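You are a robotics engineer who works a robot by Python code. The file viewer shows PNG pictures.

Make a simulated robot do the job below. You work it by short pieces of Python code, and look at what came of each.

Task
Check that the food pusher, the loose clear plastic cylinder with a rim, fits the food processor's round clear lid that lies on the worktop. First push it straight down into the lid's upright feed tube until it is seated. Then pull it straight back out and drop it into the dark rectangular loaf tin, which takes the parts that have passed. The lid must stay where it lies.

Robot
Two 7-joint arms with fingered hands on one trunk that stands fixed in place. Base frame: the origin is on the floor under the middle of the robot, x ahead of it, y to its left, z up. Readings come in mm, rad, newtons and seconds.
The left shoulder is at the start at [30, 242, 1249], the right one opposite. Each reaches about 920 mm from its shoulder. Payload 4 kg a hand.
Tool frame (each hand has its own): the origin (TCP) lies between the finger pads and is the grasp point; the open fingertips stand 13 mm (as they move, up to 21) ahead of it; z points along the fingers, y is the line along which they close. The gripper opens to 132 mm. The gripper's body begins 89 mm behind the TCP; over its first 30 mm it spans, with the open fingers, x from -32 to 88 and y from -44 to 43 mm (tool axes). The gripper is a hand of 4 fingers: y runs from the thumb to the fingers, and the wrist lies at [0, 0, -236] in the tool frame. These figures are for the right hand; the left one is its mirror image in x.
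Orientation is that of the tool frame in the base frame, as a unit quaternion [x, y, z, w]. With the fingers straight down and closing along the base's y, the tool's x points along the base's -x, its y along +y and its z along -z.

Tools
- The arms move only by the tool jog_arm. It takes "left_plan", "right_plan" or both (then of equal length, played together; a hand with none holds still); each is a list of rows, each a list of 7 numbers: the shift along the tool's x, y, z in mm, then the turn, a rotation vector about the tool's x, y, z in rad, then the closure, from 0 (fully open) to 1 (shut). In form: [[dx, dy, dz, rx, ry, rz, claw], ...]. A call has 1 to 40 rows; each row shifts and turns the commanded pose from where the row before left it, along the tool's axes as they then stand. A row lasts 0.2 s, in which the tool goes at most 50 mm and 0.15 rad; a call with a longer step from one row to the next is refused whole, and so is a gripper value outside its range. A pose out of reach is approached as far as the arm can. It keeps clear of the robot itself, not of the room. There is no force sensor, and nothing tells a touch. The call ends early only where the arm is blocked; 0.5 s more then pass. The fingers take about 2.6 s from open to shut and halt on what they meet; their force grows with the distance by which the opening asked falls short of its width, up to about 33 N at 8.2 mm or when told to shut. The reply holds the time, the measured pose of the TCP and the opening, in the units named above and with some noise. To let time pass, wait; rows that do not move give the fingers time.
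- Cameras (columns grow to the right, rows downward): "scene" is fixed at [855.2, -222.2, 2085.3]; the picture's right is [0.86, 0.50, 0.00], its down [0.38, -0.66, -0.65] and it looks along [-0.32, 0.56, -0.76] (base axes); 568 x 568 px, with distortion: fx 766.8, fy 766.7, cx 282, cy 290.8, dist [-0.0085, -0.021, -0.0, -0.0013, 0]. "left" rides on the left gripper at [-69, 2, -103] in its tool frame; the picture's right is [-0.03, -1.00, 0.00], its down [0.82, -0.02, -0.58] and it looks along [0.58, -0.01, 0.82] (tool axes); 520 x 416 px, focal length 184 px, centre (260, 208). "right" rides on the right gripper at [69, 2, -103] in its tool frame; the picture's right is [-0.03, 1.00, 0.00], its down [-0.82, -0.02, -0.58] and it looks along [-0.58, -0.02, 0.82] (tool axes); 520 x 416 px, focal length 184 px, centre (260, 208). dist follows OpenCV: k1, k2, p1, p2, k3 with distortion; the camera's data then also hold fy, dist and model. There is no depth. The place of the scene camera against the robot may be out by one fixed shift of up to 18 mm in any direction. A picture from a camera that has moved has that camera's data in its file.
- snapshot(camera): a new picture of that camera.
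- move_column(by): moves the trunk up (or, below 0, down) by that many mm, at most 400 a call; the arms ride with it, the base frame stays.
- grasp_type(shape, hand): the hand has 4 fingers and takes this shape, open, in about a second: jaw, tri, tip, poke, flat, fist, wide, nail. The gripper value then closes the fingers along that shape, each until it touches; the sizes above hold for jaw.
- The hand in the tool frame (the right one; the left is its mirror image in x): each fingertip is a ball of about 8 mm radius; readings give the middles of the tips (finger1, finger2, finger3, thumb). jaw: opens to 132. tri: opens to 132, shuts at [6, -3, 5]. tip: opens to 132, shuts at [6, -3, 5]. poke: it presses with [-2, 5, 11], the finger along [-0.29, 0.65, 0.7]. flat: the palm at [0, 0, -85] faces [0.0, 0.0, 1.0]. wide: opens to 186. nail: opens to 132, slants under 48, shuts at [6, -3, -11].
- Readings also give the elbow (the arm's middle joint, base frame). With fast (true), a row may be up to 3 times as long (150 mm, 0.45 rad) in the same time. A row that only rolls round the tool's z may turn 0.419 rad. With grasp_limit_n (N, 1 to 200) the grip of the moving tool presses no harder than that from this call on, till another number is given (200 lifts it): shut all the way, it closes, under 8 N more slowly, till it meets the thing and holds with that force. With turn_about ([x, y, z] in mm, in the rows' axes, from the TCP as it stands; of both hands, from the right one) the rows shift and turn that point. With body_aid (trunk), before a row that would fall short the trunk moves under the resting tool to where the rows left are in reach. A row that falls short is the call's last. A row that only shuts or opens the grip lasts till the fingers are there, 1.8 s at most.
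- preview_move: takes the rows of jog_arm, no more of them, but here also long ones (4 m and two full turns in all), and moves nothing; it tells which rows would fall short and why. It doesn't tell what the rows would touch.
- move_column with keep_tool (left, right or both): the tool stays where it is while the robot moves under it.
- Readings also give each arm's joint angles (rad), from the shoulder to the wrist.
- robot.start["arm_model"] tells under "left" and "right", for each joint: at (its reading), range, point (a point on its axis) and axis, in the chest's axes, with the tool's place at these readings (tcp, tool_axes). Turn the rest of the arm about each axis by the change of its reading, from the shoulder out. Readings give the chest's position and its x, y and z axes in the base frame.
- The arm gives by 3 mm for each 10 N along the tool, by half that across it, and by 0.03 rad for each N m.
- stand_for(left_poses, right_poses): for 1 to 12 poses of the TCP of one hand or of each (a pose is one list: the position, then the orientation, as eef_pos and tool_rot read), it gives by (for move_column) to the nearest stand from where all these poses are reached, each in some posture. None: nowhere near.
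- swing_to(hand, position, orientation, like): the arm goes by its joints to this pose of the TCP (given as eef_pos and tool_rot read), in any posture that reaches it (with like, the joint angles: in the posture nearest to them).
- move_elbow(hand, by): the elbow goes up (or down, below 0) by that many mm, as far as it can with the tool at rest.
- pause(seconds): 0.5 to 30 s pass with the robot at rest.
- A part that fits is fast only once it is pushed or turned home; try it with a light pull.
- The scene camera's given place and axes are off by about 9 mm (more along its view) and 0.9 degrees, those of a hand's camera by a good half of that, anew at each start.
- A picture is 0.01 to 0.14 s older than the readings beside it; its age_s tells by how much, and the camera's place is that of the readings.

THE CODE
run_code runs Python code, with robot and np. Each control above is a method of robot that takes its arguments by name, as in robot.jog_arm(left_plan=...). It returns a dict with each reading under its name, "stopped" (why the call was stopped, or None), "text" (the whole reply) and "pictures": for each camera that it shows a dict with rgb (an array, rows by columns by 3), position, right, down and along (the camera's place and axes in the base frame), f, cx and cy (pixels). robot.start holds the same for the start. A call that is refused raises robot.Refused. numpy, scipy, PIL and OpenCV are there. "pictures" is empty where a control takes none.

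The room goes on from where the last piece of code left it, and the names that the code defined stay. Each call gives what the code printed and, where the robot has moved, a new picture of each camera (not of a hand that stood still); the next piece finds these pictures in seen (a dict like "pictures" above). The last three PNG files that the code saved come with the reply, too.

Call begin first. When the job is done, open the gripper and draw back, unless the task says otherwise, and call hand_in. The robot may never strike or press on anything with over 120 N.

Request:
begin()

```text
The code runs in /workdir/runs/start0.
clock: 0.0
left_eef_pos: [328.5, 396.8, 1240.8]
left_tool_rot: [-0.001, 1.0, 0.0, 0.0]
left_width: 131.8
left_shape: jaw
left_fingertips: [[-17.2, 74.0, 5.3], [18.3, 73.9, 4.0], [18.2, -73.8, 5.1], [-18.0, -73.5, 5.2]]
left_joint angles: [0.108, 2.039, 0.354, 2.047, -0.956, 1.7, -0.984]
left_elbow: [46.9, 551.5, 1418.3]
right_eef_pos: [470.9, 23.5, 1229.0]
right_tool_rot: [0.0, 1.0, 0.0, 0.0]
right_width: 132.1
right_shape: jaw
right_fingertips: [[17.4, 73.6, 4.8], [-18.0, 73.2, 4.9], [-18.1, -74.1, 5.4], [17.6, -73.9, 4.9]]
right_joint angles: [1.789, 0.119, -1.173, 1.407, 1.695, -2.011, -0.22]
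right_elbow: [374.6, -255.4, 1323.6]
trunk travel left (down, up): [-475.0, 280.0]
chest position: [11.1, -1.2, 1247.5]
chest axes: [[0.9993, 0.0004, -0.0374], [-0.0004, 1.0, -0.0001], [0.0374, 0.0001, 0.9993]]
at 0 s; pictures: scene, right, left
```

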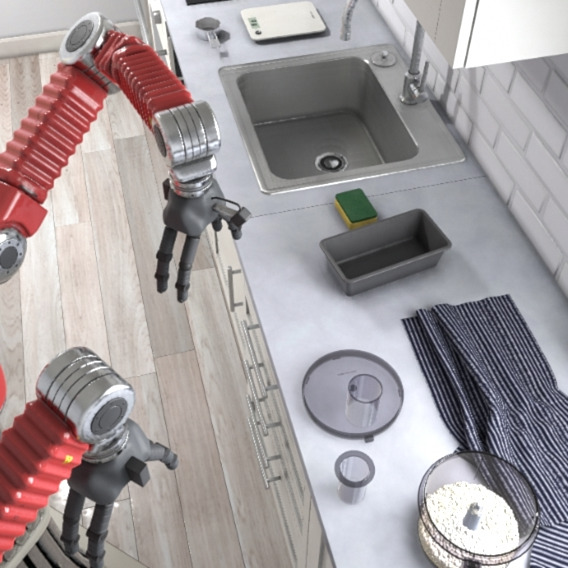

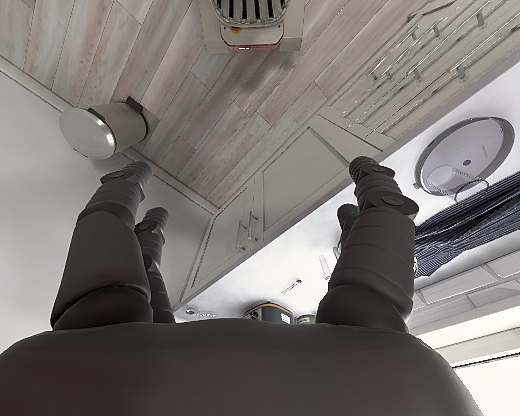

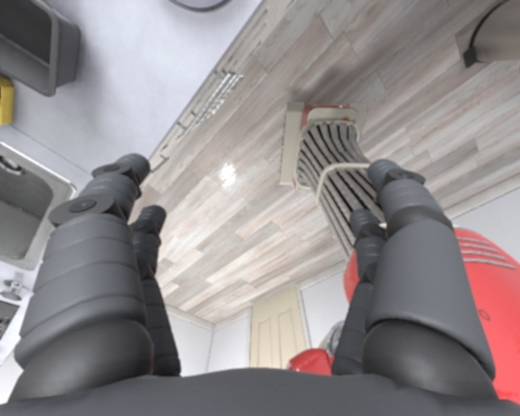

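```python
import numpy as np, cv2, json
from PIL import Image
s=robot.start
for k,v in s.items():
    if k=='pictures':
        for c,p in v.items():
            print(c,{kk:(vv if kk!='rgb' else vv.shape) for kk,vv in p.items()})
    else: print(k,':',v)
def crop(rgb,x0,y0,x1,y1,sc,name):
    im=Image.fromarray(np.asarray(rgb,dtype=np.uint8)).crop((x0,y0,x1,y1)).resize((int((x1-x0)*sc),int((y1-y0)*sc)),Image.BICUBIC)
    im.save(name); return im
crop(s['pictures']['scene']['rgb'],280,330,440,520,5,'a.png')
crop(s['pictures']['scene']['rgb'],0,0,568,568,2,'b.png')
```

```text
stopped : None
text : clock: 0.0
left_eef_pos: [328.5, 396.8, 1240.8]
left_tool_rot: [-0.001, 1.0, 0.0, 0.0]
left_width: 131.8
left_shape: jaw
left_fingertips: [[-17.2, 74.0, 5.3], [18.3, 73.9, 4.0], [18.2, -73.8, 5.1], [-18.0, -73.5, 5.2]]
left_joint angles: [0.108, 2.039, 0.354, 2.047, -0.956, 1.7, -0.984]
left_elbow: [46.9, 551.5, 1418.3]
right_eef_pos: [470.9, 23.5, 1229.0]
right_tool_rot: [0.0, 1.0, 0.0, 0.0]
right_width: 132.1
right_shape: jaw
right_fingertips: [[17.4, 73.6, 4.8], [-18.0, 73.2, 4.9], [-18.1, -74.1, 5.4], [17.6, -73.9, 4.9]]
right_joint angles: [1.789, 0.119, -1.173, 1.407, 1.695, -2.011, -0.22]
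right_elbow: [374.6, -255.4, 1323.6]
trunk travel left (down, up): [-475.0, 280.0]
chest position: [11.1, -1.2, 1247.5]
chest axes: [[0.9993, 0.0004, -0.0374], [-0.0004, 1.0, -0.0001], [0.0374, 0.0001, 0.9993]]
clock : 0.0
left_eef_pos : [328.5, 396.8, 1240.8]
left_tool_rot : [-0.001, 1.0, 0.0, 0.0]
left_width : 131.8
left_shape : jaw
left_fingertips : [[-17.2, 74.0, 5.3], [18.3, 73.9, 4.0], [18.2, -73.8, 5.1], [-18.0, -73.5, 5.2]]
left_joint angles : [0.108, 2.039, 0.354, 2.047, -0.956, 1.7, -0.984]
left_elbow : [46.9, 551.5, 1418.3]
right_eef_pos : [470.9, 23.5, 1229.0]
right_tool_rot : [0.0, 1.0, 0.0, 0.0]
right_width : 132.1
right_shape : jaw
right_fingertips : [[17.4, 73.6, 4.8], [-18.0, 73.2, 4.9], [-18.1, -74.1, 5.4], [17.6, -73.9, 4.9]]
right_joint angles : [1.789, 0.119, -1.173, 1.407, 1.695, -2.011, -0.22]
right_elbow : [374.6, -255.4, 1323.6]
trunk travel left (down, up) : [-475.0, 280.0]
chest position : [11.1, -1.2, 1247.5]
chest axes : [[0.9993, 0.0004, -0.0374], [-0.0004, 1.0, -0.0001], [0.0374, 0.0001, 0.9993]]
scene {'position': array([ 855.2, -222.2, 2085.3]), 'right': array([0.8643, 0.503 , 0.    ]), 'down': array([ 0.3842, -0.6602, -0.6454]), 'along': array([-0.3246,  0.5578, -0.7639]), 'f': 766.8, 'cx': 282.0, 'cy': 290.8, 'fy': 766.7, 'dist': array([-0.0085, -0.021 , -0.    , -0.0013,  0.    ]), 'model': 'radial', 'age_s': 0.111, 'rgb': (568, 568, 3)}
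right {'position': array([ 403.2,   25.5, 1332.5]), 'right': array([2.370e-02, 9.997e-01, 1.000e-04]), 'down': array([ 0.8151, -0.0194,  0.5791]), 'along': array([ 0.5789, -0.0137, -0.8153]), 'f': 184.3, 'cx': 260.0, 'cy': 208.0, 'age_s': 0.121, 'rgb': (416, 520, 3)}
left {'position': array([ 399.9,  399.1, 1343.7]), 'right': array([ 0.0261, -0.9996, -0.    ]), 'down': array([-0.816 , -0.0214,  0.5777]), 'along': array([-0.5775, -0.0151, -0.8163]), 'f': 184.3, 'cx': 260.0, 'cy': 208.0, 'age_s': 0.11, 'rgb': (416, 520, 3)}
arm_model : {'left': {'at': [0.10908, 2.03802, 0.35378, 2.04692, -0.95644, 1.6996, -0.98419], 'range': [[-1.15192, 2.96706], [-0.40143, 2.56563], [-2.56563, 2.56563], [0.03491, 2.51327], [-2.86234, 2.86234], [-2.00713, 2.00713], [-3.00197, 3.00197]], 'point': [[19.1, 170.3, 1.5], [19.1, 242.3, 1.5], [13.8, 337.0, 49.0], [29.3, 553.2, 172.5], [126.5, 518.2, 207.2], [308.7, 396.6, 242.6], [310.8, 396.6, 187.6]], 'axis': [[0.0, -1.0, -0.0001], [0.994, 0.0, 0.1095], [0.0493, -0.8928, -0.4478], [0.4361, 0.4226, -0.7945], [-0.8212, 0.5479, -0.1593], [0.5521, 0.8335, 0.0209], [-0.0375, -0.0002, 0.9993]], 'slides': [False, False, False, False, False, False, False], 'tcp': [317.6, 396.6, 6.4], 'tool_axes': [[-0.9993, -0.0012, -0.0375], [-0.0012, 1.0, 0.0001], [0.0375, 0.0002, -0.9993]]}, 'right': {'at': [1.78966, 0.11921, -1.17216, 1.40656, 1.69402, -2.01062, -0.21991], 'range': [[-1.15192, 2.96706], [-0.40143, 2.56563], [-2.56563, 2.56563], [0.03491, 2.51327], [-2.86234, 2.86234], [-2.00713, 2.00713], [-3.00197, 3.00197]], 'point': [[19.1, -170.5, 1.5], [19.1, -242.5, 1.5], [121.9, -255.1, 24.4], [362.4, -256.3, 90.3], [410.6, -172.3, 140.1], [450.7, 23.8, 236.1], [452.8, 23.8, 181.2]], 'axis': [[0.0, -1.0, -0.0001], [0.2177, 0.0001, -0.976], [0.9691, -0.1189,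 0.2162], [-0.2457, -0.3855, 0.8894], [0.1805, 0.8833, 0.4327], [0.9754, -0.2175, 0.0371], [0.0379, -0.0003, -0.9993]], 'slides': [False, False, False, False, False, False, False], 'tcp': [459.7, 23.7, 0.0], 'tool_axes': [[-0.9993, -0.0007, -0.0379], [-0.0007, 1.0, -0.0003], [0.0379, -0.0003, -0.9993]]}}
at 0 s; pictures: a.png, b.png
```

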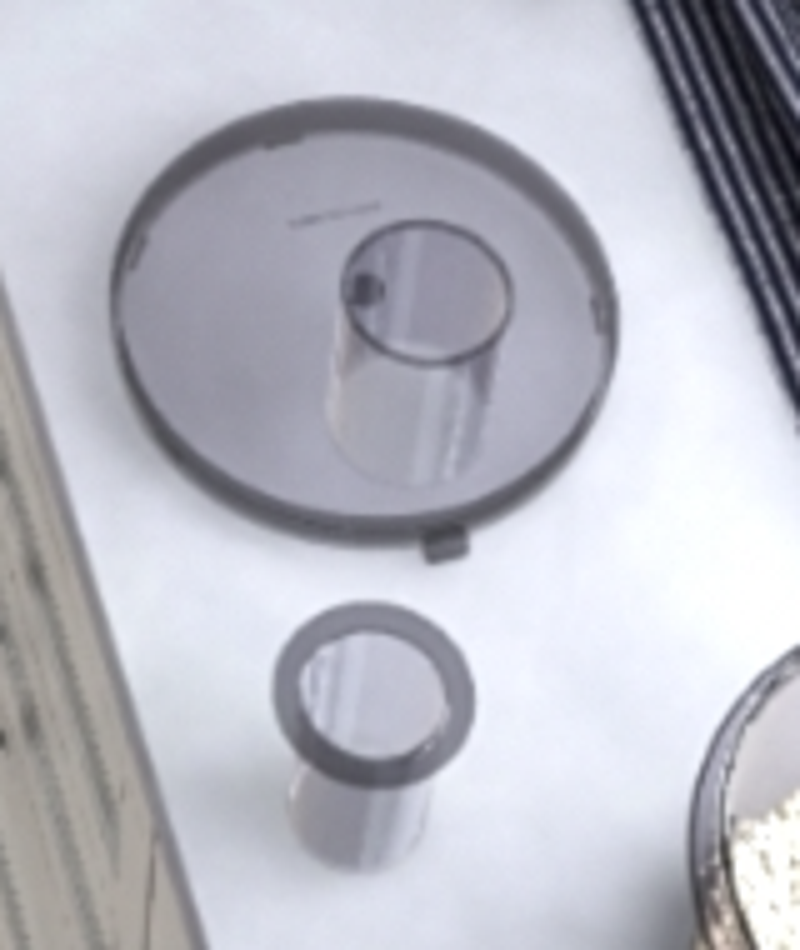

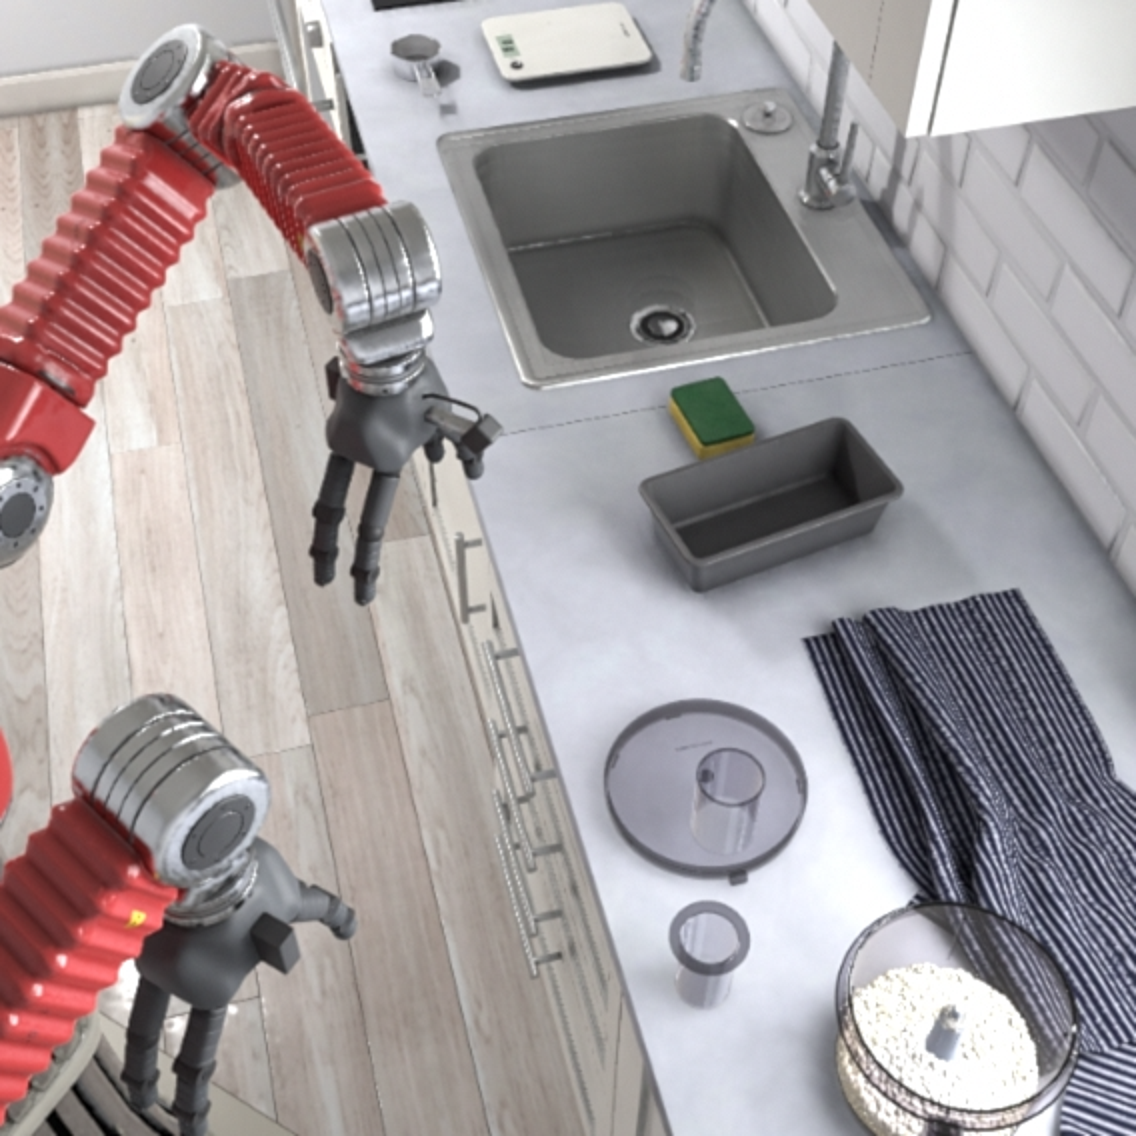

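```python
from scipy.spatial.transform import Rotation as Rot
from scipy.optimize import least_squares
def camR(p): 
    R=np.array([p['right'],p['down'],p['along']],float)
    u,_,vt=np.linalg.svd(R); return u@vt
def ray(p,u,v):
    fy=p.get('fy',p['f'])
    if 'dist' in p and p['dist'] is not None:
        K=np.array([[p['f'],0,p['cx']],[0,fy,p['cy']],[0,0,1.]])
        x,y=cv2.undistortPoints(np.array([[[u,v]]],float),K,np.array(p['dist'],float))[0,0]
    else: x,y=(u-p['cx'])/p['f'],(v-p['cy'])/fy
    d=camR(p).T@np.array([x,y,1.]); return np.array(p['position'],float),d/np.linalg.norm(d)
def proj(p,P):
    P=np.atleast_2d(P).astype(float)
    c=(P-np.array(p['position']))@camR(p).T
    x,y=c[:,0]/c[:,2],c[:,1]/c[:,2]
    if 'dist' in p and p['dist'] is not None:
        k1,k2,p1,p2,k3=p['dist']; r2=x*x+y*y; k=1+k1*r2+k2*r2**2+k3*r2**3
        x,y=x*k+2*p1*x*y+p2*(r2+2*x*x), y*k+p1*(r2+2*y*y)+2*p2*x*y
    return np.stack([p['cx']+p['f']*x,p['cy']+p.get('fy',p['f'])*y],1)
def onz(p,u,v,z):
    o,d=ray(p,u,v); return o+d*(z-o[2])/d[2]
def tri(obs):
    A=np.zeros((3,3));b=np.zeros(3);L=[]
    for p,u,v in obs:
        o,d=ray(p,u,v);M=np.eye(3)-np.outer(d,d);A+=M;b+=M@o;L.append((o,M))
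    X=np.linalg.solve(A,b); return X,[round(float(np.linalg.norm(M@(X-o))),1) for o,M in L]
np.set_printoptions(precision=1,suppress=True)
P0=s['pictures']
crop(P0['right']['rgb'],390,100,520,230,7,'a.png')
crop(P0['left']['rgb'],0,0,260,150,4,'b.png')
print(tri([(P0['scene'],353,388),(P0['right'],467,162.5)]))
for z in (850,880,900,920):
    print(z,[onz(P0['scene'],u,v,z) for u,v in [(353,394),(352,492),(388,262),(268,215),(325,540)]])
```

```text
(array([580.8, 503.1, 915.8]), [5.4, 5.4])
850 [array([575.3, 526.3, 850. ]), array([663.8, 347.4, 850. ]), array([488.6, 867.1, 850. ]), array([187.5, 861.1, 850. ]), array([663.8, 248.7, 850. ])]
880 [array([582.1, 508.1, 880. ]), array([668.5, 333.6, 880. ]), array([497.5, 840.6, 880. ]), array([203.8, 834.8, 880. ]), array([668.4, 237.2, 880. ])]
900 [array([586.6, 496. , 900. ]), array([671.6, 324.3, 900. ]), array([503.5, 823. , 900. ]), array([214.6, 817.2, 900. ]), array([671.5, 229.6, 900. ])]
920 [array([591.2, 483.9, 920. ]), array([674.7, 315.1, 920. ]), array([509.4, 805.4, 920. ]), array([225.4, 799.7, 920. ]), array([674.6, 222. , 920. ])]
at 0 s; pictures: a.png, b.png
```

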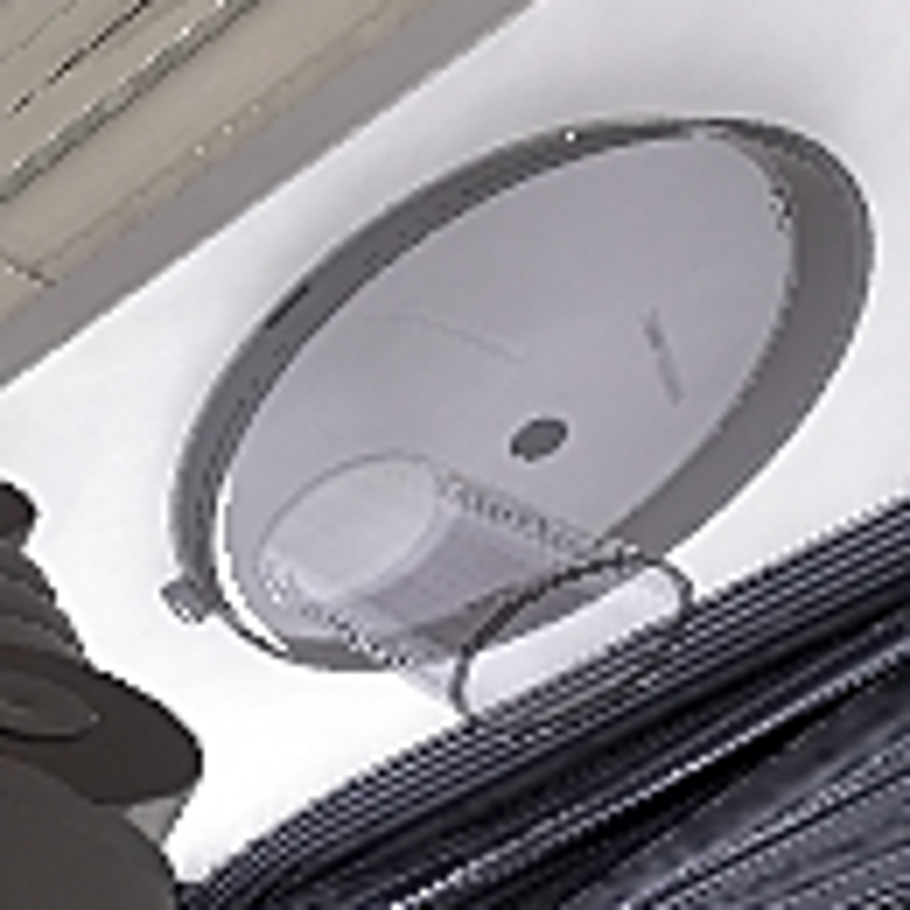

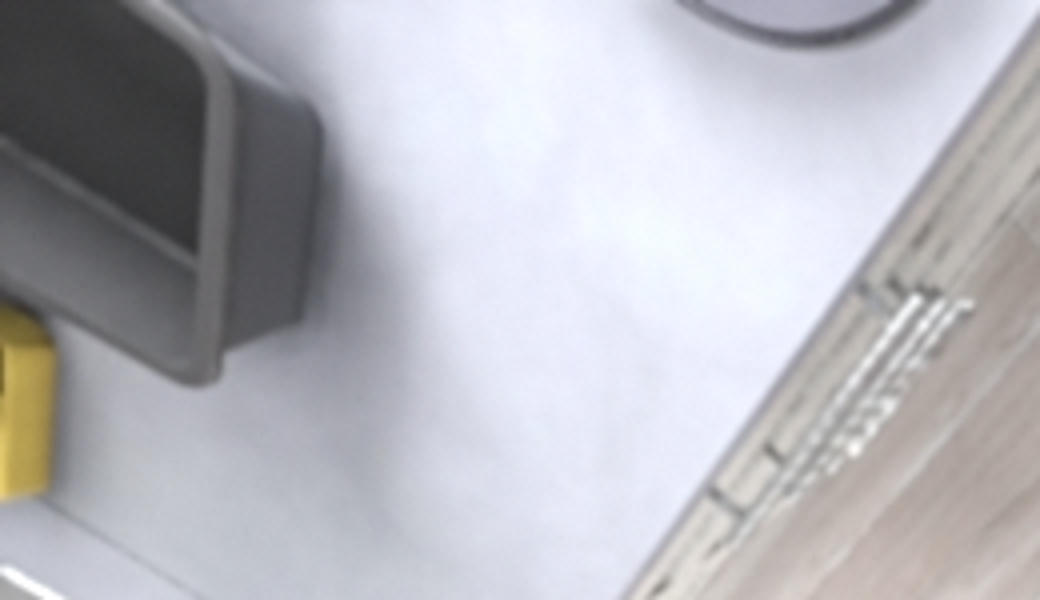

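```python
ST={'r':s}
def upd(r):
    ST['r']=r
    if r.get('stopped'): print('STOPPED:',r['stopped'])
    return r
def pose(h,r=None):
    r=r or ST['r']; return np.array(r[h+'_eef_pos'],float),Rot.from_quat(r[h+'_tool_rot'])
CL={'left':0.0,'right':0.0}
def rows_to(p0,R0,p1,R1,claw,step=30,astep=0.1,n=None):
    p1=np.array(p1,float)
    rv=(R0.inv()*R1).as_rotvec()
    if n is None: n=max(1,int(np.ceil(np.linalg.norm(p1-p0)/step)),int(np.ceil(np.linalg.norm(rv)/astep)))
    rows=[];R=R0
    for i in range(n):
        d=R.inv().apply((p1-p0)/n)
        rows.append([*map(float,d),*map(float,rv/n),float(claw)]); R=R*Rot.from_rotvec(rv/n)
    return rows
DOWN=Rot.from_quat([0,1,0,0])
def Rz(deg): return Rot.from_euler('z',deg,degrees=True)
def show(h,r=None):
    r=r or ST['r'];p,R=pose(h,r)
    print(h,'t',r['clock'],'p',p,'z-axis',[round(float(x),3) for x in R.apply([0,0,1])],'y-axis',[round(float(x),3) for x in R.apply([0,1,0])],'w',r[h+'_width'],'q',r[h+'_joint angles'],'elb',r[h+'_elbow'],'chest',r['chest position'])
def prev(h,p1,R1):
    p0,R0=pose(h); rows=rows_to(p0,R0,p1,R1,CL[h])
    r=robot.preview_move(**{h+'_plan':rows}); return r['text']
def go(h,p1,R1=None,step=30,astep=0.1,**kw):
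    p0,R0=pose(h)
    if R1 is None: R1=R0
    rows=rows_to(p0,R0,p1,R1,CL[h],step,astep)
    for i in range(0,len(rows),40):
        r=upd(robot.jog_arm(**{h+'_plan':rows[i:i+40]},**kw))
        if r['stopped']: break
    show(h); return r
for z in (1350,1400,1450): print('cab',onz(P0['scene'],453,68,z),onz(P0['scene'],568,55,z),onz(P0['scene'],403,0,z))
print('wall foot',onz(P0['scene'],485,176,900),onz(P0['scene'],568,305,900))
print('front edge',onz(P0['scene'],251,217,900),onz(P0['scene'],334,567,900))
print('tin rim',[onz(P0['scene'],u,v,965) for u,v in [(320,243),(420,209),(452,246),(347,283)]])
print('bowl',onz(P0['scene'],478,504,1030),onz(P0['scene'],418,504,1030))
for yaw in (0,-60,-90,-135,60,90,135):
    print(yaw,prev('left',[600,400,1150],Rz(yaw)*DOWN))
```

```text
cab [ 544.7  879.  1350. ] [ 699.8 1015.4 1350. ] [ 381.8 1037.9 1350. ]
cab [ 565.8  804.2 1400. ] [ 710.4  931.3 1400. ] [ 414.   952.2 1400. ]
cab [ 586.9  729.3 1450. ] [ 721.   847.1 1450. ] [ 446.2  866.5 1450. ]
wall foot [ 583.4 1182.   900. ] [864.2 898.7 900. ]
front edge [185.4 793.  900. ] [704.1 198.5 900. ]
tin rim [array([381.9, 743.7, 965. ]), array([516.8, 936.8, 965. ]), array([615.7, 870.3, 965. ]), array([477.6, 676. , 965. ])]
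bowl [ 859.8  340.  1030. ] [ 783.7  296.  1030. ]
0 every row is in reach
left fingertips at the last pose, as now bent (base frame): [[618.0, 474.0, 1146.0], [582.0, 474.0, 1146.0], [582.0, 326.0, 1146.0], [618.0, 326.0, 1146.0]]
-60 every row is in reach
left fingertips at the last pose, as now bent (base frame): [[673.0, 421.0, 1146.0], [655.0, 452.0, 1146.0], [526.0, 378.0, 1146.0], [544.0, 347.0, 1146.0]]
-90 every row is in reach
left fingertips at the last pose, as now bent (base frame): [[674.0, 382.0, 1146.0], [674.0, 418.0, 1146.0], [526.0, 418.0, 1146.0], [526.0, 382.0, 1146.0]]
-135 left hand would fall short: row 20, 21, 22, 23, 24 (row 20: joint 1, 7 at its end (1 is at the shoulder); short by 9.0 mm and 0.07 rad; another posture of the arm reaches the last pose; with body_aid the robot looks for a place from which the rows are in reach)
left fingertips at the last pose, as now bent (base frame): [[639.0, 334.0, 1146.0], [664.0, 360.0, 1146.0], [560.0, 465.0, 1146.0], [534.0, 439.0, 1146.0]]
60 every row is in reach
left fingertips at the last pose, as now bent (base frame): [[545.0, 452.0, 1146.0], [527.0, 421.0, 1146.0], [655.0, 347.0, 1146.0], [673.0, 378.0, 1146.0]]
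90 every row is in reach
left fingertips at the last pose, as now bent (base frame): [[526.0, 418.0, 1146.0], [526.0, 382.0, 1146.0], [674.0, 382.0, 1146.0], [674.0, 418.0, 1146.0]]
135 every row is in reach
left fingertips at the last pose, as now bent (base frame): [[534.0, 360.0, 1146.0], [560.0, 334.0, 1146.0], [665.0, 439.0, 1146.0], [639.0, 465.0, 1146.0]]
at 0 s; pictures: scene
```

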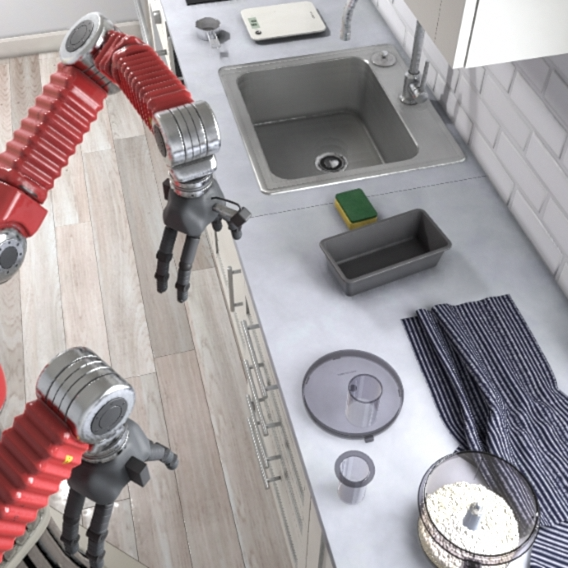

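```python
VIEWS=[]
def snap(cam,store=True):
    r=robot.snapshot(camera=cam); p=r['pictures'][cam]
    if 'left_eef_pos' in r: ST['r']=r
    p=dict(p); p['cam']=cam
    if cam in('left','right'): p['tp'],p['tR']=pose(cam)
    if store: VIEWS.append(p)
    return p
r=go('left',[590,420,1140],DOWN)
r2=robot.snapshot(camera='left'); print(r2['text']); print(r2.keys())
p=snap('left'); crop(p['rgb'],0,0,520,416,2,'a.png')
```

```text
left t 2.5 p [ 591.7  421.  1137.9] z-axis [-0.006, -0.002, -1.0] y-axis [-0.0, 1.0, -0.002] w 131.8 q [-0.829, 2.482, 0.576, 1.159, -0.862, 1.393, -1.419] elb [267.5, 448.4, 1416.3] chest [12.3, -1.0, 1247.7]
taken
dict_keys(['stopped', 'text', 'taken', 'pictures'])
at 2 s; pictures: scene, left, a.png
```

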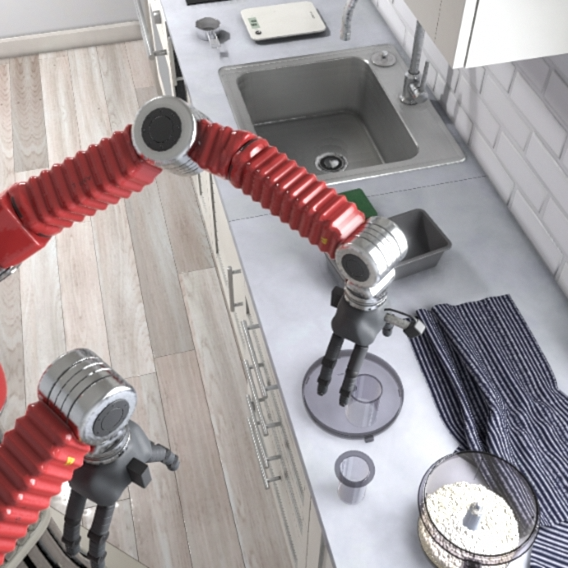

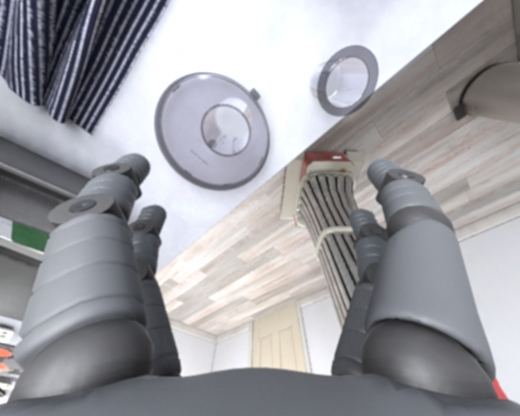

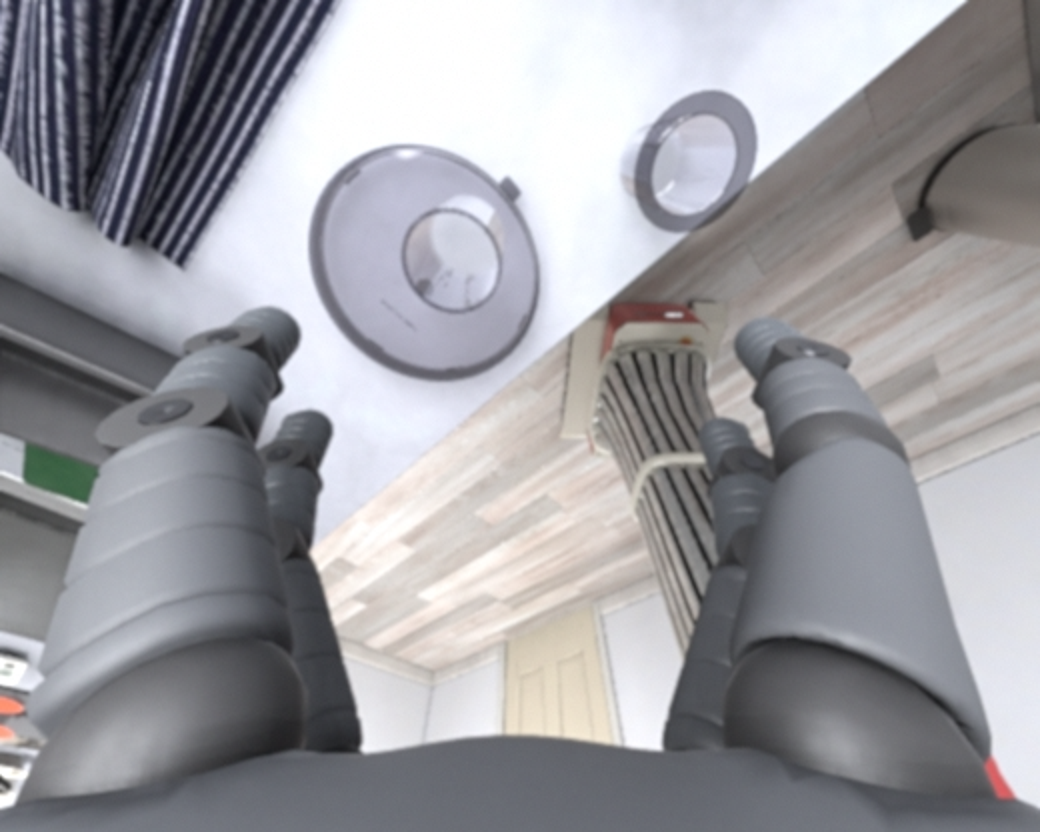

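```python
p=VIEWS[0]
print({k:v for k,v in p.items() if k!='rgb'})
print('tube top',tri([(P0['scene'],365.3,388.2),(p,226,130),(P0['right'],471.5,193)]))
print('pusher top',tri([(P0['scene'],354.8,468.6),(p,348,81)]))
for pos,yaw in [([640,370,1130],0),([590,420,1130],-80),([590,420,1130],70),([590,400,1130],130)]:
    r=go('left',pos,Rz(yaw)*DOWN,step=40,astep=0.14)
    robot.pause(seconds=0.5)
    p=snap('left')
im=np.vstack([np.hstack([VIEWS[1]['rgb'],VIEWS[2]['rgb']]),np.hstack([VIEWS[3]['rgb'],VIEWS[4]['rgb']])])
crop(im,0,0,1040,832,1.3,'a.png')
```

```text
{'position': array([ 661.4,  422.3, 1241.3]), 'right': array([ 0., -1.,  0.]), 'down': array([-0.8, -0. ,  0.6]), 'along': array([-0.6, -0. , -0.8]), 'f': 184.3, 'cx': 260.0, 'cy': 208.0, 'age_s': 0.104, 'cam': 'left', 'tp': array([ 591.7,  421. , 1137.9]), 'tR': Rotation.from_matrix(array([[-1., -0., -0.],
                            [ 0.,  1., -0.],
                            [ 0., -0., -1.]]))}
tube top (array([612.7, 462. , 997.9]), [9.1, 7.2, 2.7])
pusher top (array([664.7, 322.2, 984.2]), [5.8, 5.8])
left t 4.2 p [ 637.8  371.4 1132. ] z-axis [0.006, 0.004, -1.0] y-axis [-0.002, 1.0, 0.004] w 131.8 q [-1.047, 2.564, 0.883, 0.962, -1.016, 1.492, -1.347] elb [312.2, 414.6, 1379.2] chest [10.6, -0.7, 1249.9]
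left t 7.8 p [ 590.8  417.4 1130.2] z-axis [0.0, -0.003, -1.0] y-axis [0.985, 0.17, -0.0] w 131.8 q [-1.016, 2.342, 0.991, 1.178, -1.169, 1.538, -2.704] elb [271.4, 479.0, 1366.4] chest [10.6, -0.8, 1250.3]
left t 12.5 p [ 589.6  419.3 1130.5] z-axis [-0.004, -0.001, -1.0] y-axis [-0.939, 0.344, 0.004] w 131.8 q [-0.887, 2.419, 0.716, 1.178, -0.983, 1.431, -0.143] elb [268.4, 461.2, 1400.3] chest [11.2, 0.2, 1248.6]
left t 15.0 p [ 591.3  401.1 1130.7] z-axis [0.002, -0.001, -1.0] y-axis [-0.765, -0.643, -0.001] w 131.8 q [-0.853, 2.464, 0.646, 1.215, -0.922, 1.379, 0.925] elb [264.8, 450.9, 1415.3] chest [10.1, -0.2, 1250.1]
at 15 s; pictures: scene, left, a.png
```

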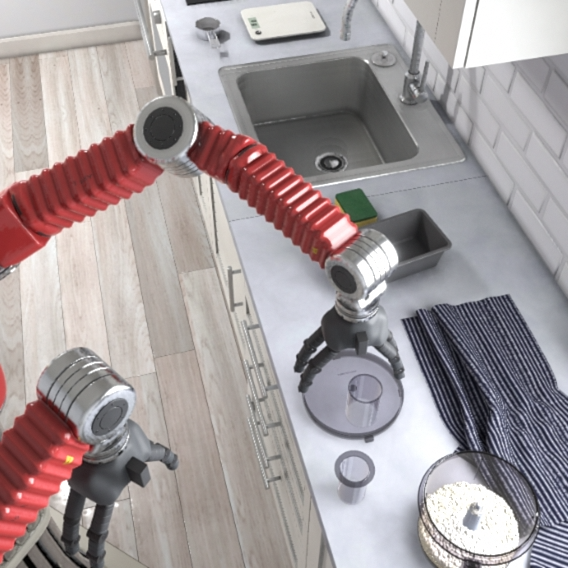

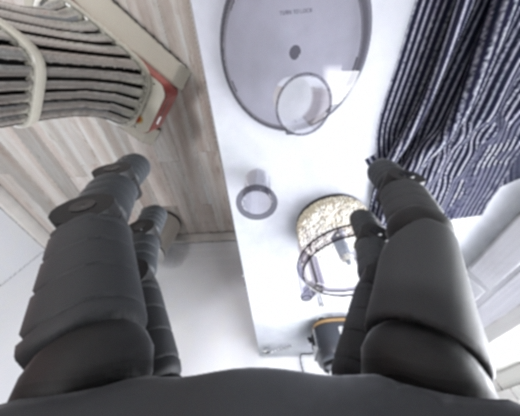

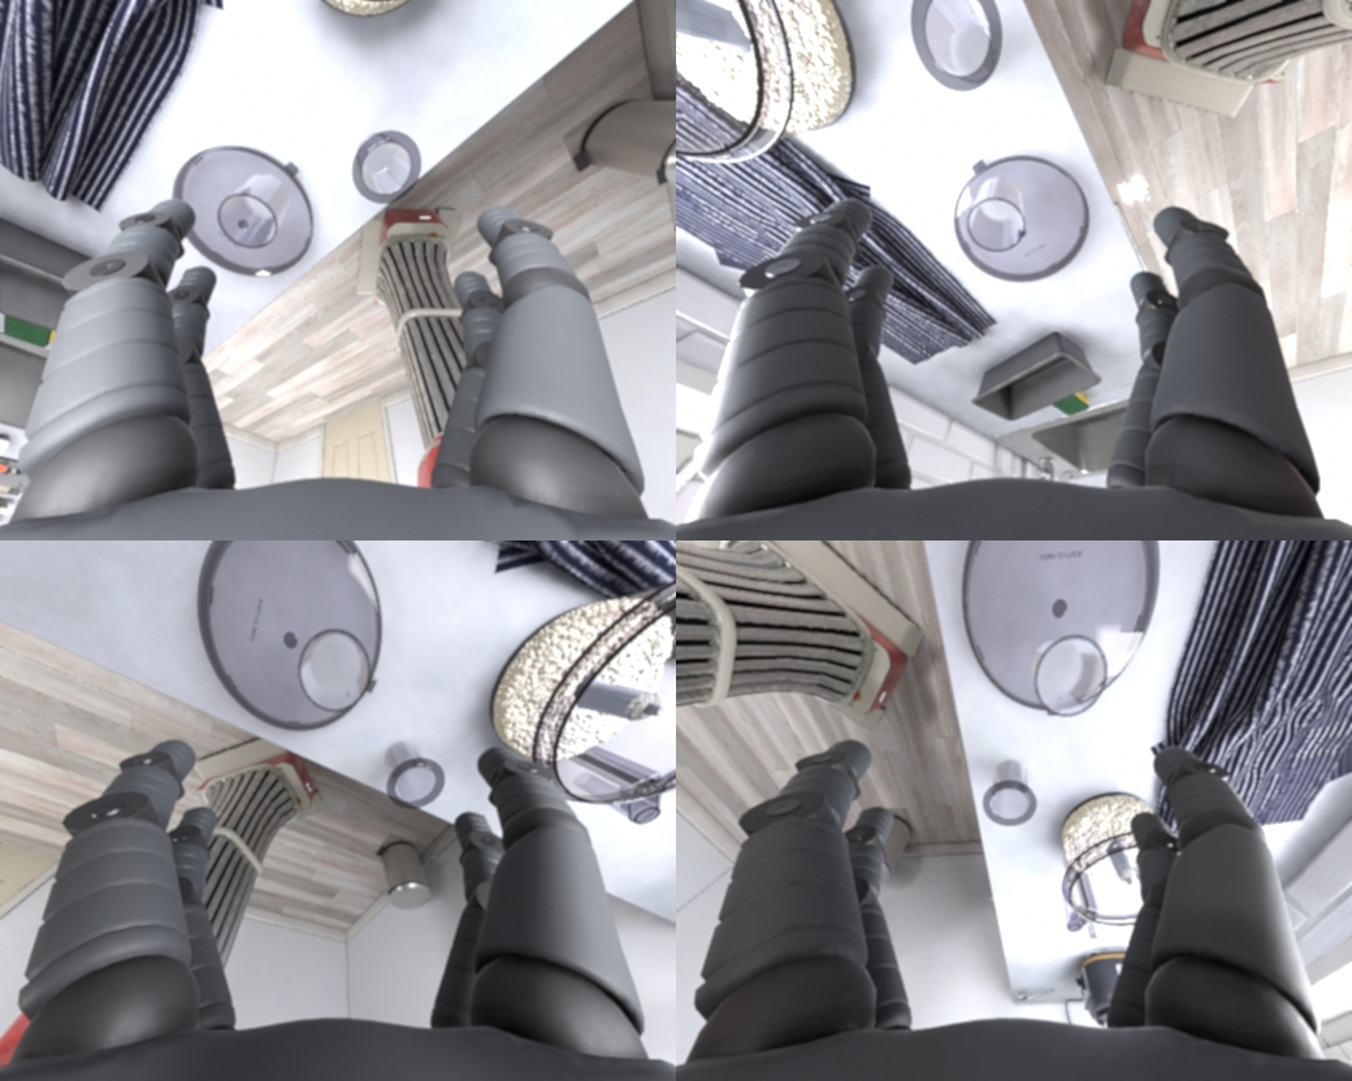

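```python
np.set_printoptions(precision=3,suppress=True)
from scipy.ndimage import map_coordinates, gaussian_filter
tube_px=[(226,130),(190,169),(247,171.5),(257.7,99),(304,103)]
push_px=[(348,81),(297,128.5),(215,25),(319,185),(257,201)]
T0,e=tri([(v,*uv) for v,uv in zip(VIEWS,tube_px)]);print(T0,e)
Q0,e=tri([(v,*uv) for v,uv in zip(VIEWS,push_px)]);print(Q0,e)
def circ(c,r,n=72,a=None):
    if a is None: a=np.linspace(0,2*np.pi,n,endpoint=False)
    return np.array(c)+r*np.stack([np.cos(a),np.sin(a),0*a],1)
def overlay(p,curves,box,sc,cols=None):
    x0,y0,x1,y1=box
    im=np.array(Image.fromarray(p['rgb']).crop(box).resize((int((x1-x0)*sc),int((y1-y0)*sc)),Image.BICUBIC))
    for i,uv in enumerate(curves):
        col=(cols or [(255,0,0),(0,200,0),(0,80,255),(255,160,0),(255,0,255),(0,200,200)])[i%6]
        for u,v in uv:
            if np.isfinite(u) and abs(u)<5000 and abs(v)<5000: cv2.circle(im,(int(round((u+.5-x0)*sc)),int(round((v+.5-y0)*sc))),1,col,-1)
    return im
def around(p,C,h):
    u,v=proj(p,C)[0]; u=int(u);v=int(v); return (u-h,v-h,u+h,v+h)
ims=[overlay(v,[proj(v,circ(T0,30,36))],around(v,T0,45),3.5) for v in VIEWS]
ims2=[overlay(v,[proj(v,circ(Q0,34,36))],around(v,Q0,45),3.5) for v in VIEWS]
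Image.fromarray(np.vstack([np.hstack(ims),np.hstack(ims2)])).save('a.png')
for v in VIEWS:
    print(v['tR'].inv().apply(v['position']-v['tp']), v['tR'].inv().apply(v['along']), v['tR'].inv().apply(v['right']))
```

```text
[601.706 467.335 984.621] [1.9, 4.9, 3.8, 1.5, 1.9]
[657.387 318.558 968.234] [3.9, 4.9, 4.1, 1.3, 2.3]
[ -69.078    1.093 -103.819] [ 0.578 -0.013  0.816] [-0.025 -1.     0.001]
[ -71.418    2.567 -101.964] [ 0.578 -0.015  0.816] [-0.025 -1.    -0.001]
[ -68.327    3.122 -104.309] [ 0.577 -0.015  0.816] [-0.025 -1.    -0.001]
[ -69.998    0.878 -103.647] [ 0.577 -0.014  0.817] [-0.025 -1.     0.   ]
[ -69.131    1.873 -101.427] [ 0.577 -0.013  0.817] [-0.022 -1.    -0.001]
at 15 s; pictures: a.png
```

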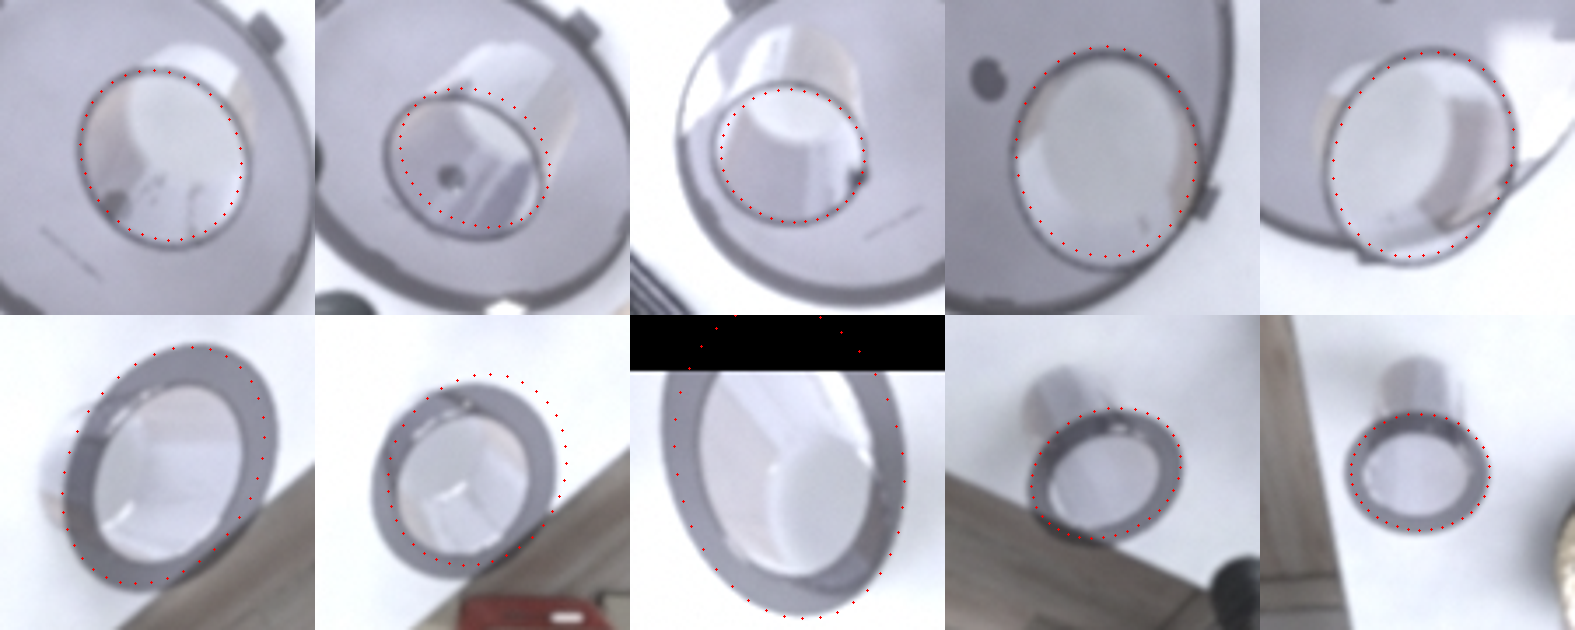

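```python
def gray(p): return p['rgb'].astype(float).mean(2)
def edges(p,uv,mode,rng=4,thr=4):
    g=gray(p); c=uv.mean(0)
    t=np.roll(uv,-1,0)-np.roll(uv,1,0); n=np.stack([t[:,1],-t[:,0]],1); n/=np.linalg.norm(n,axis=1)[:,None]
    n*=np.sign(((uv-c)*n).sum(1))[:,None]
    sv=np.arange(-rng-3,rng+3.01,0.1); out=[]
    for q,m in zip(uv,n):
        pts=q+sv[:,None]*m
        if pts.min()<1 or pts[:,0].max()>g.shape[1]-2 or pts[:,1].max()>g.shape[0]-2: continue
        pr=map_coordinates(g,[pts[:,1],pts[:,0]],order=3)
        pr=gaussian_filter(pr,5)
        if mode=='ridge': sc=(np.roll(pr,20)+np.roll(pr,-20))/2-pr
        elif mode=='up': sc=np.roll(pr,-7)-np.roll(pr,7)
        else: sc=np.roll(pr,7)-np.roll(pr,-7)
        sc[:30]=-99;sc[-30:]=-99;i=sc.argmax()
        if sc[i]>thr and 31<i<len(sv)-32: out.append(pts[i])
    return np.array(out)
def corr(p,x):
    R=camR(p); q=dict(p); Rn=Rot.from_rotvec(x[3:6]).as_matrix()@R
    q['position']=np.array(p['position'])+R.T@x[:3]; q['right'],q['down'],q['along']=Rn
    if len(x)>6: q['f']=p['f']*(1+x[6])
    return q
def cres(p,pts,c,r):
    # pixel distance of pts to projected horizontal circle
    R=camR(p); d=np.stack([(pts[:,0]-p['cx'])/p['f'],(pts[:,1]-p['cy'])/p['f'],np.ones(len(pts))],1)@R
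    o=np.array(p['position']); X=o+d*((c[2]-o[2])/d[:,2])[:,None]
    a=np.arctan2(X[:,1]-c[1],X[:,0]-c[0])
    u0=proj(p,circ(c,r,a=a));u1=proj(p,circ(c,r,a=a+1e-3));t=u1-u0;t/=np.linalg.norm(t,axis=1)[:,None]
    e=pts-u0; return e[:,0]*t[:,1]-e[:,1]*t[:,0]
def percirc(p,c,r,mode,rng=5,it=3,thr=4):
    x=np.array([c[0],c[1],r])
    for k in range(it):
        pts=edges(p,proj(p,circ([x[0],x[1],c[2]],x[2])),mode,rng if k==0 else 2,thr)
        x=least_squares(lambda y:cres(p,pts,[y[0],y[1],c[2]],y[2]),x,loss='cauchy',f_scale=0.4).x
    return x,pts
OBS=[];ims=[];ims2=[]
for i,v in enumerate(VIEWS):
    x,pts=percirc(v,[*onz(v,*tube_px[i],T0[2])],32,'ridge',4); OBS.append((i,'T',pts))
    ims.append(overlay(v,[pts],around(v,T0,45),3.5))
    c=onz(v,*push_px[i],Q0[2]) if i!=2 else Q0
    x2,pts2=percirc(v,c,36,'up',4); OBS.append((i,'Qo',pts2))
    x3,pts3=percirc(v,[x2[0],x2[1],Q0[2]],25,'down',3); OBS.append((i,'Qi',pts3))
    ims2.append(overlay(v,[pts2,pts3],around(v,Q0,45),3.5))
    print(i,x,x2,x3)
Image.fromarray(np.vstack([np.hstack(ims),np.hstack(ims2)])).save('a.png')
def fit(OBS,pv=1.0):
    def f(x):
        r=[]
        for i,k,pts in OBS:
            q=corr(VIEWS[i],x[:7]); q['position']=q['position']+x[17+3*i:20+3*i]
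            if k=='T': c,rad=x[7:10],x[10]
            elif k=='Qo': c,rad=[x[11],x[12],x[13]+x[16]],x[14]
            else: c,rad=x[11:14],x[15]
            r.append(cres(q,pts,c,rad)/0.3/3)
        r+= [x[:3]/3.5,x[3:6]/0.007,x[6:7]/0.005,[x[16]/3],x[17:]/pv]
        return np.concatenate(r)
    x0=np.r_[np.zeros(7),T0,32,Q0,36,25,0,np.zeros(3*len(VIEWS))]
    so=least_squares(f,x0,loss='soft_l1',f_scale=1.5,x_scale='jac')
    sd=np.sqrt(np.diag(np.linalg.inv(so.jac.T@so.jac)))
    x=so.x
    print('cam',x[:7],'\n sd',sd[:7]);print('tube',x[7:11],sd[7:11]);print('pusher',x[11:17],sd[11:17]);print(x[17:].reshape(-1,3)); return x
X=fit(OBS)
```

```text
0 [599.999 466.02   31.567] [656.082 315.628  36.115] [655.86  315.944  25.066]
1 [596.557 472.433  31.389] [652.68  322.796  35.718] [652.734 322.972  25.093]
2 [603.296 467.085  31.674] [659.031 316.218  36.014] [658.718 316.466  25.257]
3 [600.924 463.938  31.523] [656.512 315.008  35.968] [655.926 314.854  24.859]
4 [601.967 465.545  31.438] [656.854 316.409  35.812] [656.327 316.54   24.623]
cam [ 0.797  3.674  2.204  0.005 -0.002  0.002 -0.   ] 
 sd [0.97  2.804 3.467 0.003 0.005 0.006 0.004]
tube [ 601.102  460.866 1009.604   28.484] [0.629 1.098 6.067 0.523]
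pusher [651.817 325.015 992.641  32.689  22.848   0.56 ] [1.201 1.646 6.282 0.599 0.421 0.304]
[[ 0.479  0.503 -1.078]
 [-0.394 -0.933  0.83 ]
 [-0.066  0.201 -0.476]
 [-0.326  0.293  0.067]
 [ 0.316 -0.173  0.574]]
at 15 s; pictures: a.png
```

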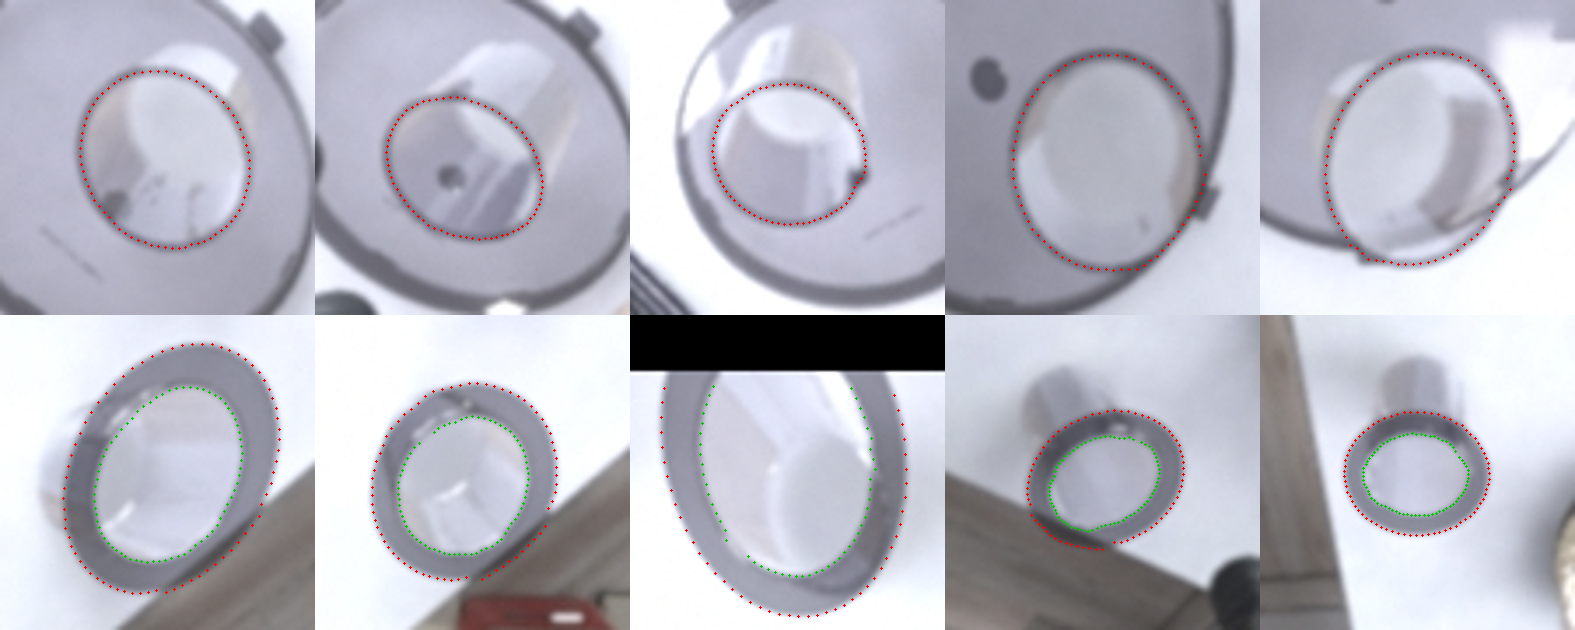

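```python
def view(cam='left',n=4,store=True):
    rs=[upd(robot.pause(seconds=0.5)) for _ in range(2)]
    ps=[robot.snapshot(camera=cam)['pictures'][cam] for _ in range(n)]
    p=dict(ps[0]);p['cam']=cam
    for k in('position','right','down','along'): p[k]=np.mean([q[k] for q in ps],0)
    p['psd']=np.std([q['position'] for q in ps],0)
    p['rgb']=np.mean([q['rgb'] for q in ps],0).round().astype(np.uint8)
    if cam!='scene':
        p['tp']=np.mean([r[cam+'_eef_pos'] for r in rs],0); p['tR']=Rot.from_quat([r[cam+'_tool_rot'] for r in rs]).mean()
        p['tips']=np.mean([r[cam+'_fingertips'] for r in rs],0)
    if store: VIEWS.append(p)
    return p
def Ry(d): return Rot.from_euler('y',d,degrees=True)
def Rx(d): return Rot.from_euler('x',d,degrees=True)
plan=[([540,470,1085],Rz(130)*DOWN),([600,400,1085],Rz(40)*DOWN),([520,420,1200],Rz(20)*DOWN*Ry(-25)),([480,360,1110],Rz(20)*DOWN*Ry(-45)),([560,360,1090],Rz(-20)*DOWN*Ry(-15)),([600,500,1090],Rz(30)*DOWN)]
for pos,R in plan: print(R.apply([0,0,1]),R.apply([0.578,0,0.816]), np.array(pos)+R.apply([-69,2,-103]), np.array(pos)+R.apply([0,0,-236]))
```

```text
[ 0.  0. -1.] [ 0.372 -0.443 -0.816] [ 494.116  521.571 1188.   ] [ 540.  470. 1321.]
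[ 0.  0. -1.] [-0.443 -0.372 -0.816] [ 651.571  445.884 1188.   ] [ 600.  400. 1321.]
[ 0.397  0.145 -0.906] [-0.168 -0.061 -0.984] [ 537.175  428.38  1322.51 ] [ 426.277  385.888 1413.889]
[ 0.664  0.242 -0.707] [ 0.158  0.058 -0.986] [ 456.724  353.657 1231.622] [ 323.187  302.925 1276.877]
[ 0.243 -0.089 -0.966] [-0.326  0.119 -0.938] [ 598.263  348.202 1207.349] [ 502.602  380.891 1317.958]
[ 0.  0. -1.] [-0.501 -0.289 -0.816] [ 658.756  536.232 1193.   ] [ 600.  500. 1326.]
at 15 s; pictures: none, as the robot has not moved
```

```python
for pos,R in plan:
    t=prev('left',pos,R)
    if not t.startswith('every'): print('skip',pos,t); continue
    go('left',pos,R,step=40,astep=0.14); p=view(); print(p['psd'])
vs=VIEWS[5:]
while len(vs)<6: vs=vs+[vs[-1]]
im=np.vstack([np.hstack([v['rgb'] for v in vs[:3]]),np.hstack([v['rgb'] for v in vs[3:6]])])
Image.fromarray(im).save('a.png')
```

```text
left t 16.5 p [ 539.2  471.3 1085.9] z-axis [0.004, -0.002, -1.0] y-axis [-0.768, -0.641, -0.002] w 131.8 q [-0.77, 2.262, 0.529, 1.395, -1.026, 1.293, 0.883] elb [221.3, 506.0, 1398.5] chest [9.7, 0.1, 1250.1]
[0. 0. 0.]
left t 20.3 p [ 601.4  398.3 1084.3] z-axis [-0.003, 0.001, -1.0] y-axis [-0.645, 0.765, 0.003] w 131.8 q [-1.004, 2.421, 0.803, 1.201, -1.058, 1.375, -0.597] elb [282.2, 457.3, 1372.8] chest [10.7, 0.3, 1248.3]
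[0. 0. 0.]
left t 22.5 p [ 518.9  420.4 1200.8] z-axis [0.404, 0.148, -0.903] y-axis [-0.34, 0.941, 0.002] w 131.8 q [-0.496, 2.042, 0.756, 1.883, -1.508, 1.349, -0.581] elb [142.2, 549.2, 1395.8] chest [10.4, 0.3, 1248.8]
[0. 0. 0.]
left t 24.5 p [ 478.5  359.6 1111.4] z-axis [0.664, 0.236, -0.709] y-axis [-0.341, 0.94, -0.006] w 131.8 q [-0.583, 1.951, 0.623, 2.421, -2.204, 1.267, 0.063] elb [132.7, 563.7, 1353.0] chest [10.3, 0.5, 1248.0]
[0. 0. 0.]
left t 27.4 p [ 561.6  358.3 1089.4] z-axis [0.241, -0.085, -0.967] y-axis [0.341, 0.94, 0.003] w 131.8 q [-0.796, 2.197, 0.742, 1.689, -1.234, 1.091, -1.375] elb [205.8, 516.0, 1382.9] chest [10.7, 0.4, 1246.3]
[0. 0. 0.]
left t 30.3 p [ 599.8  501.1 1090.5] z-axis [-0.002, -0.007, -1.0] y-axis [-0.499, 0.867, -0.005] w 131.8 q [-0.998, 2.381, 0.677, 0.972, -0.963, 1.407, -1.063] elb [275.4, 472.1, 1367.5] chest [10.4, 1.4, 1248.3]
[0. 0. 0.]
at 31 s; pictures: scene, left, a.png
```

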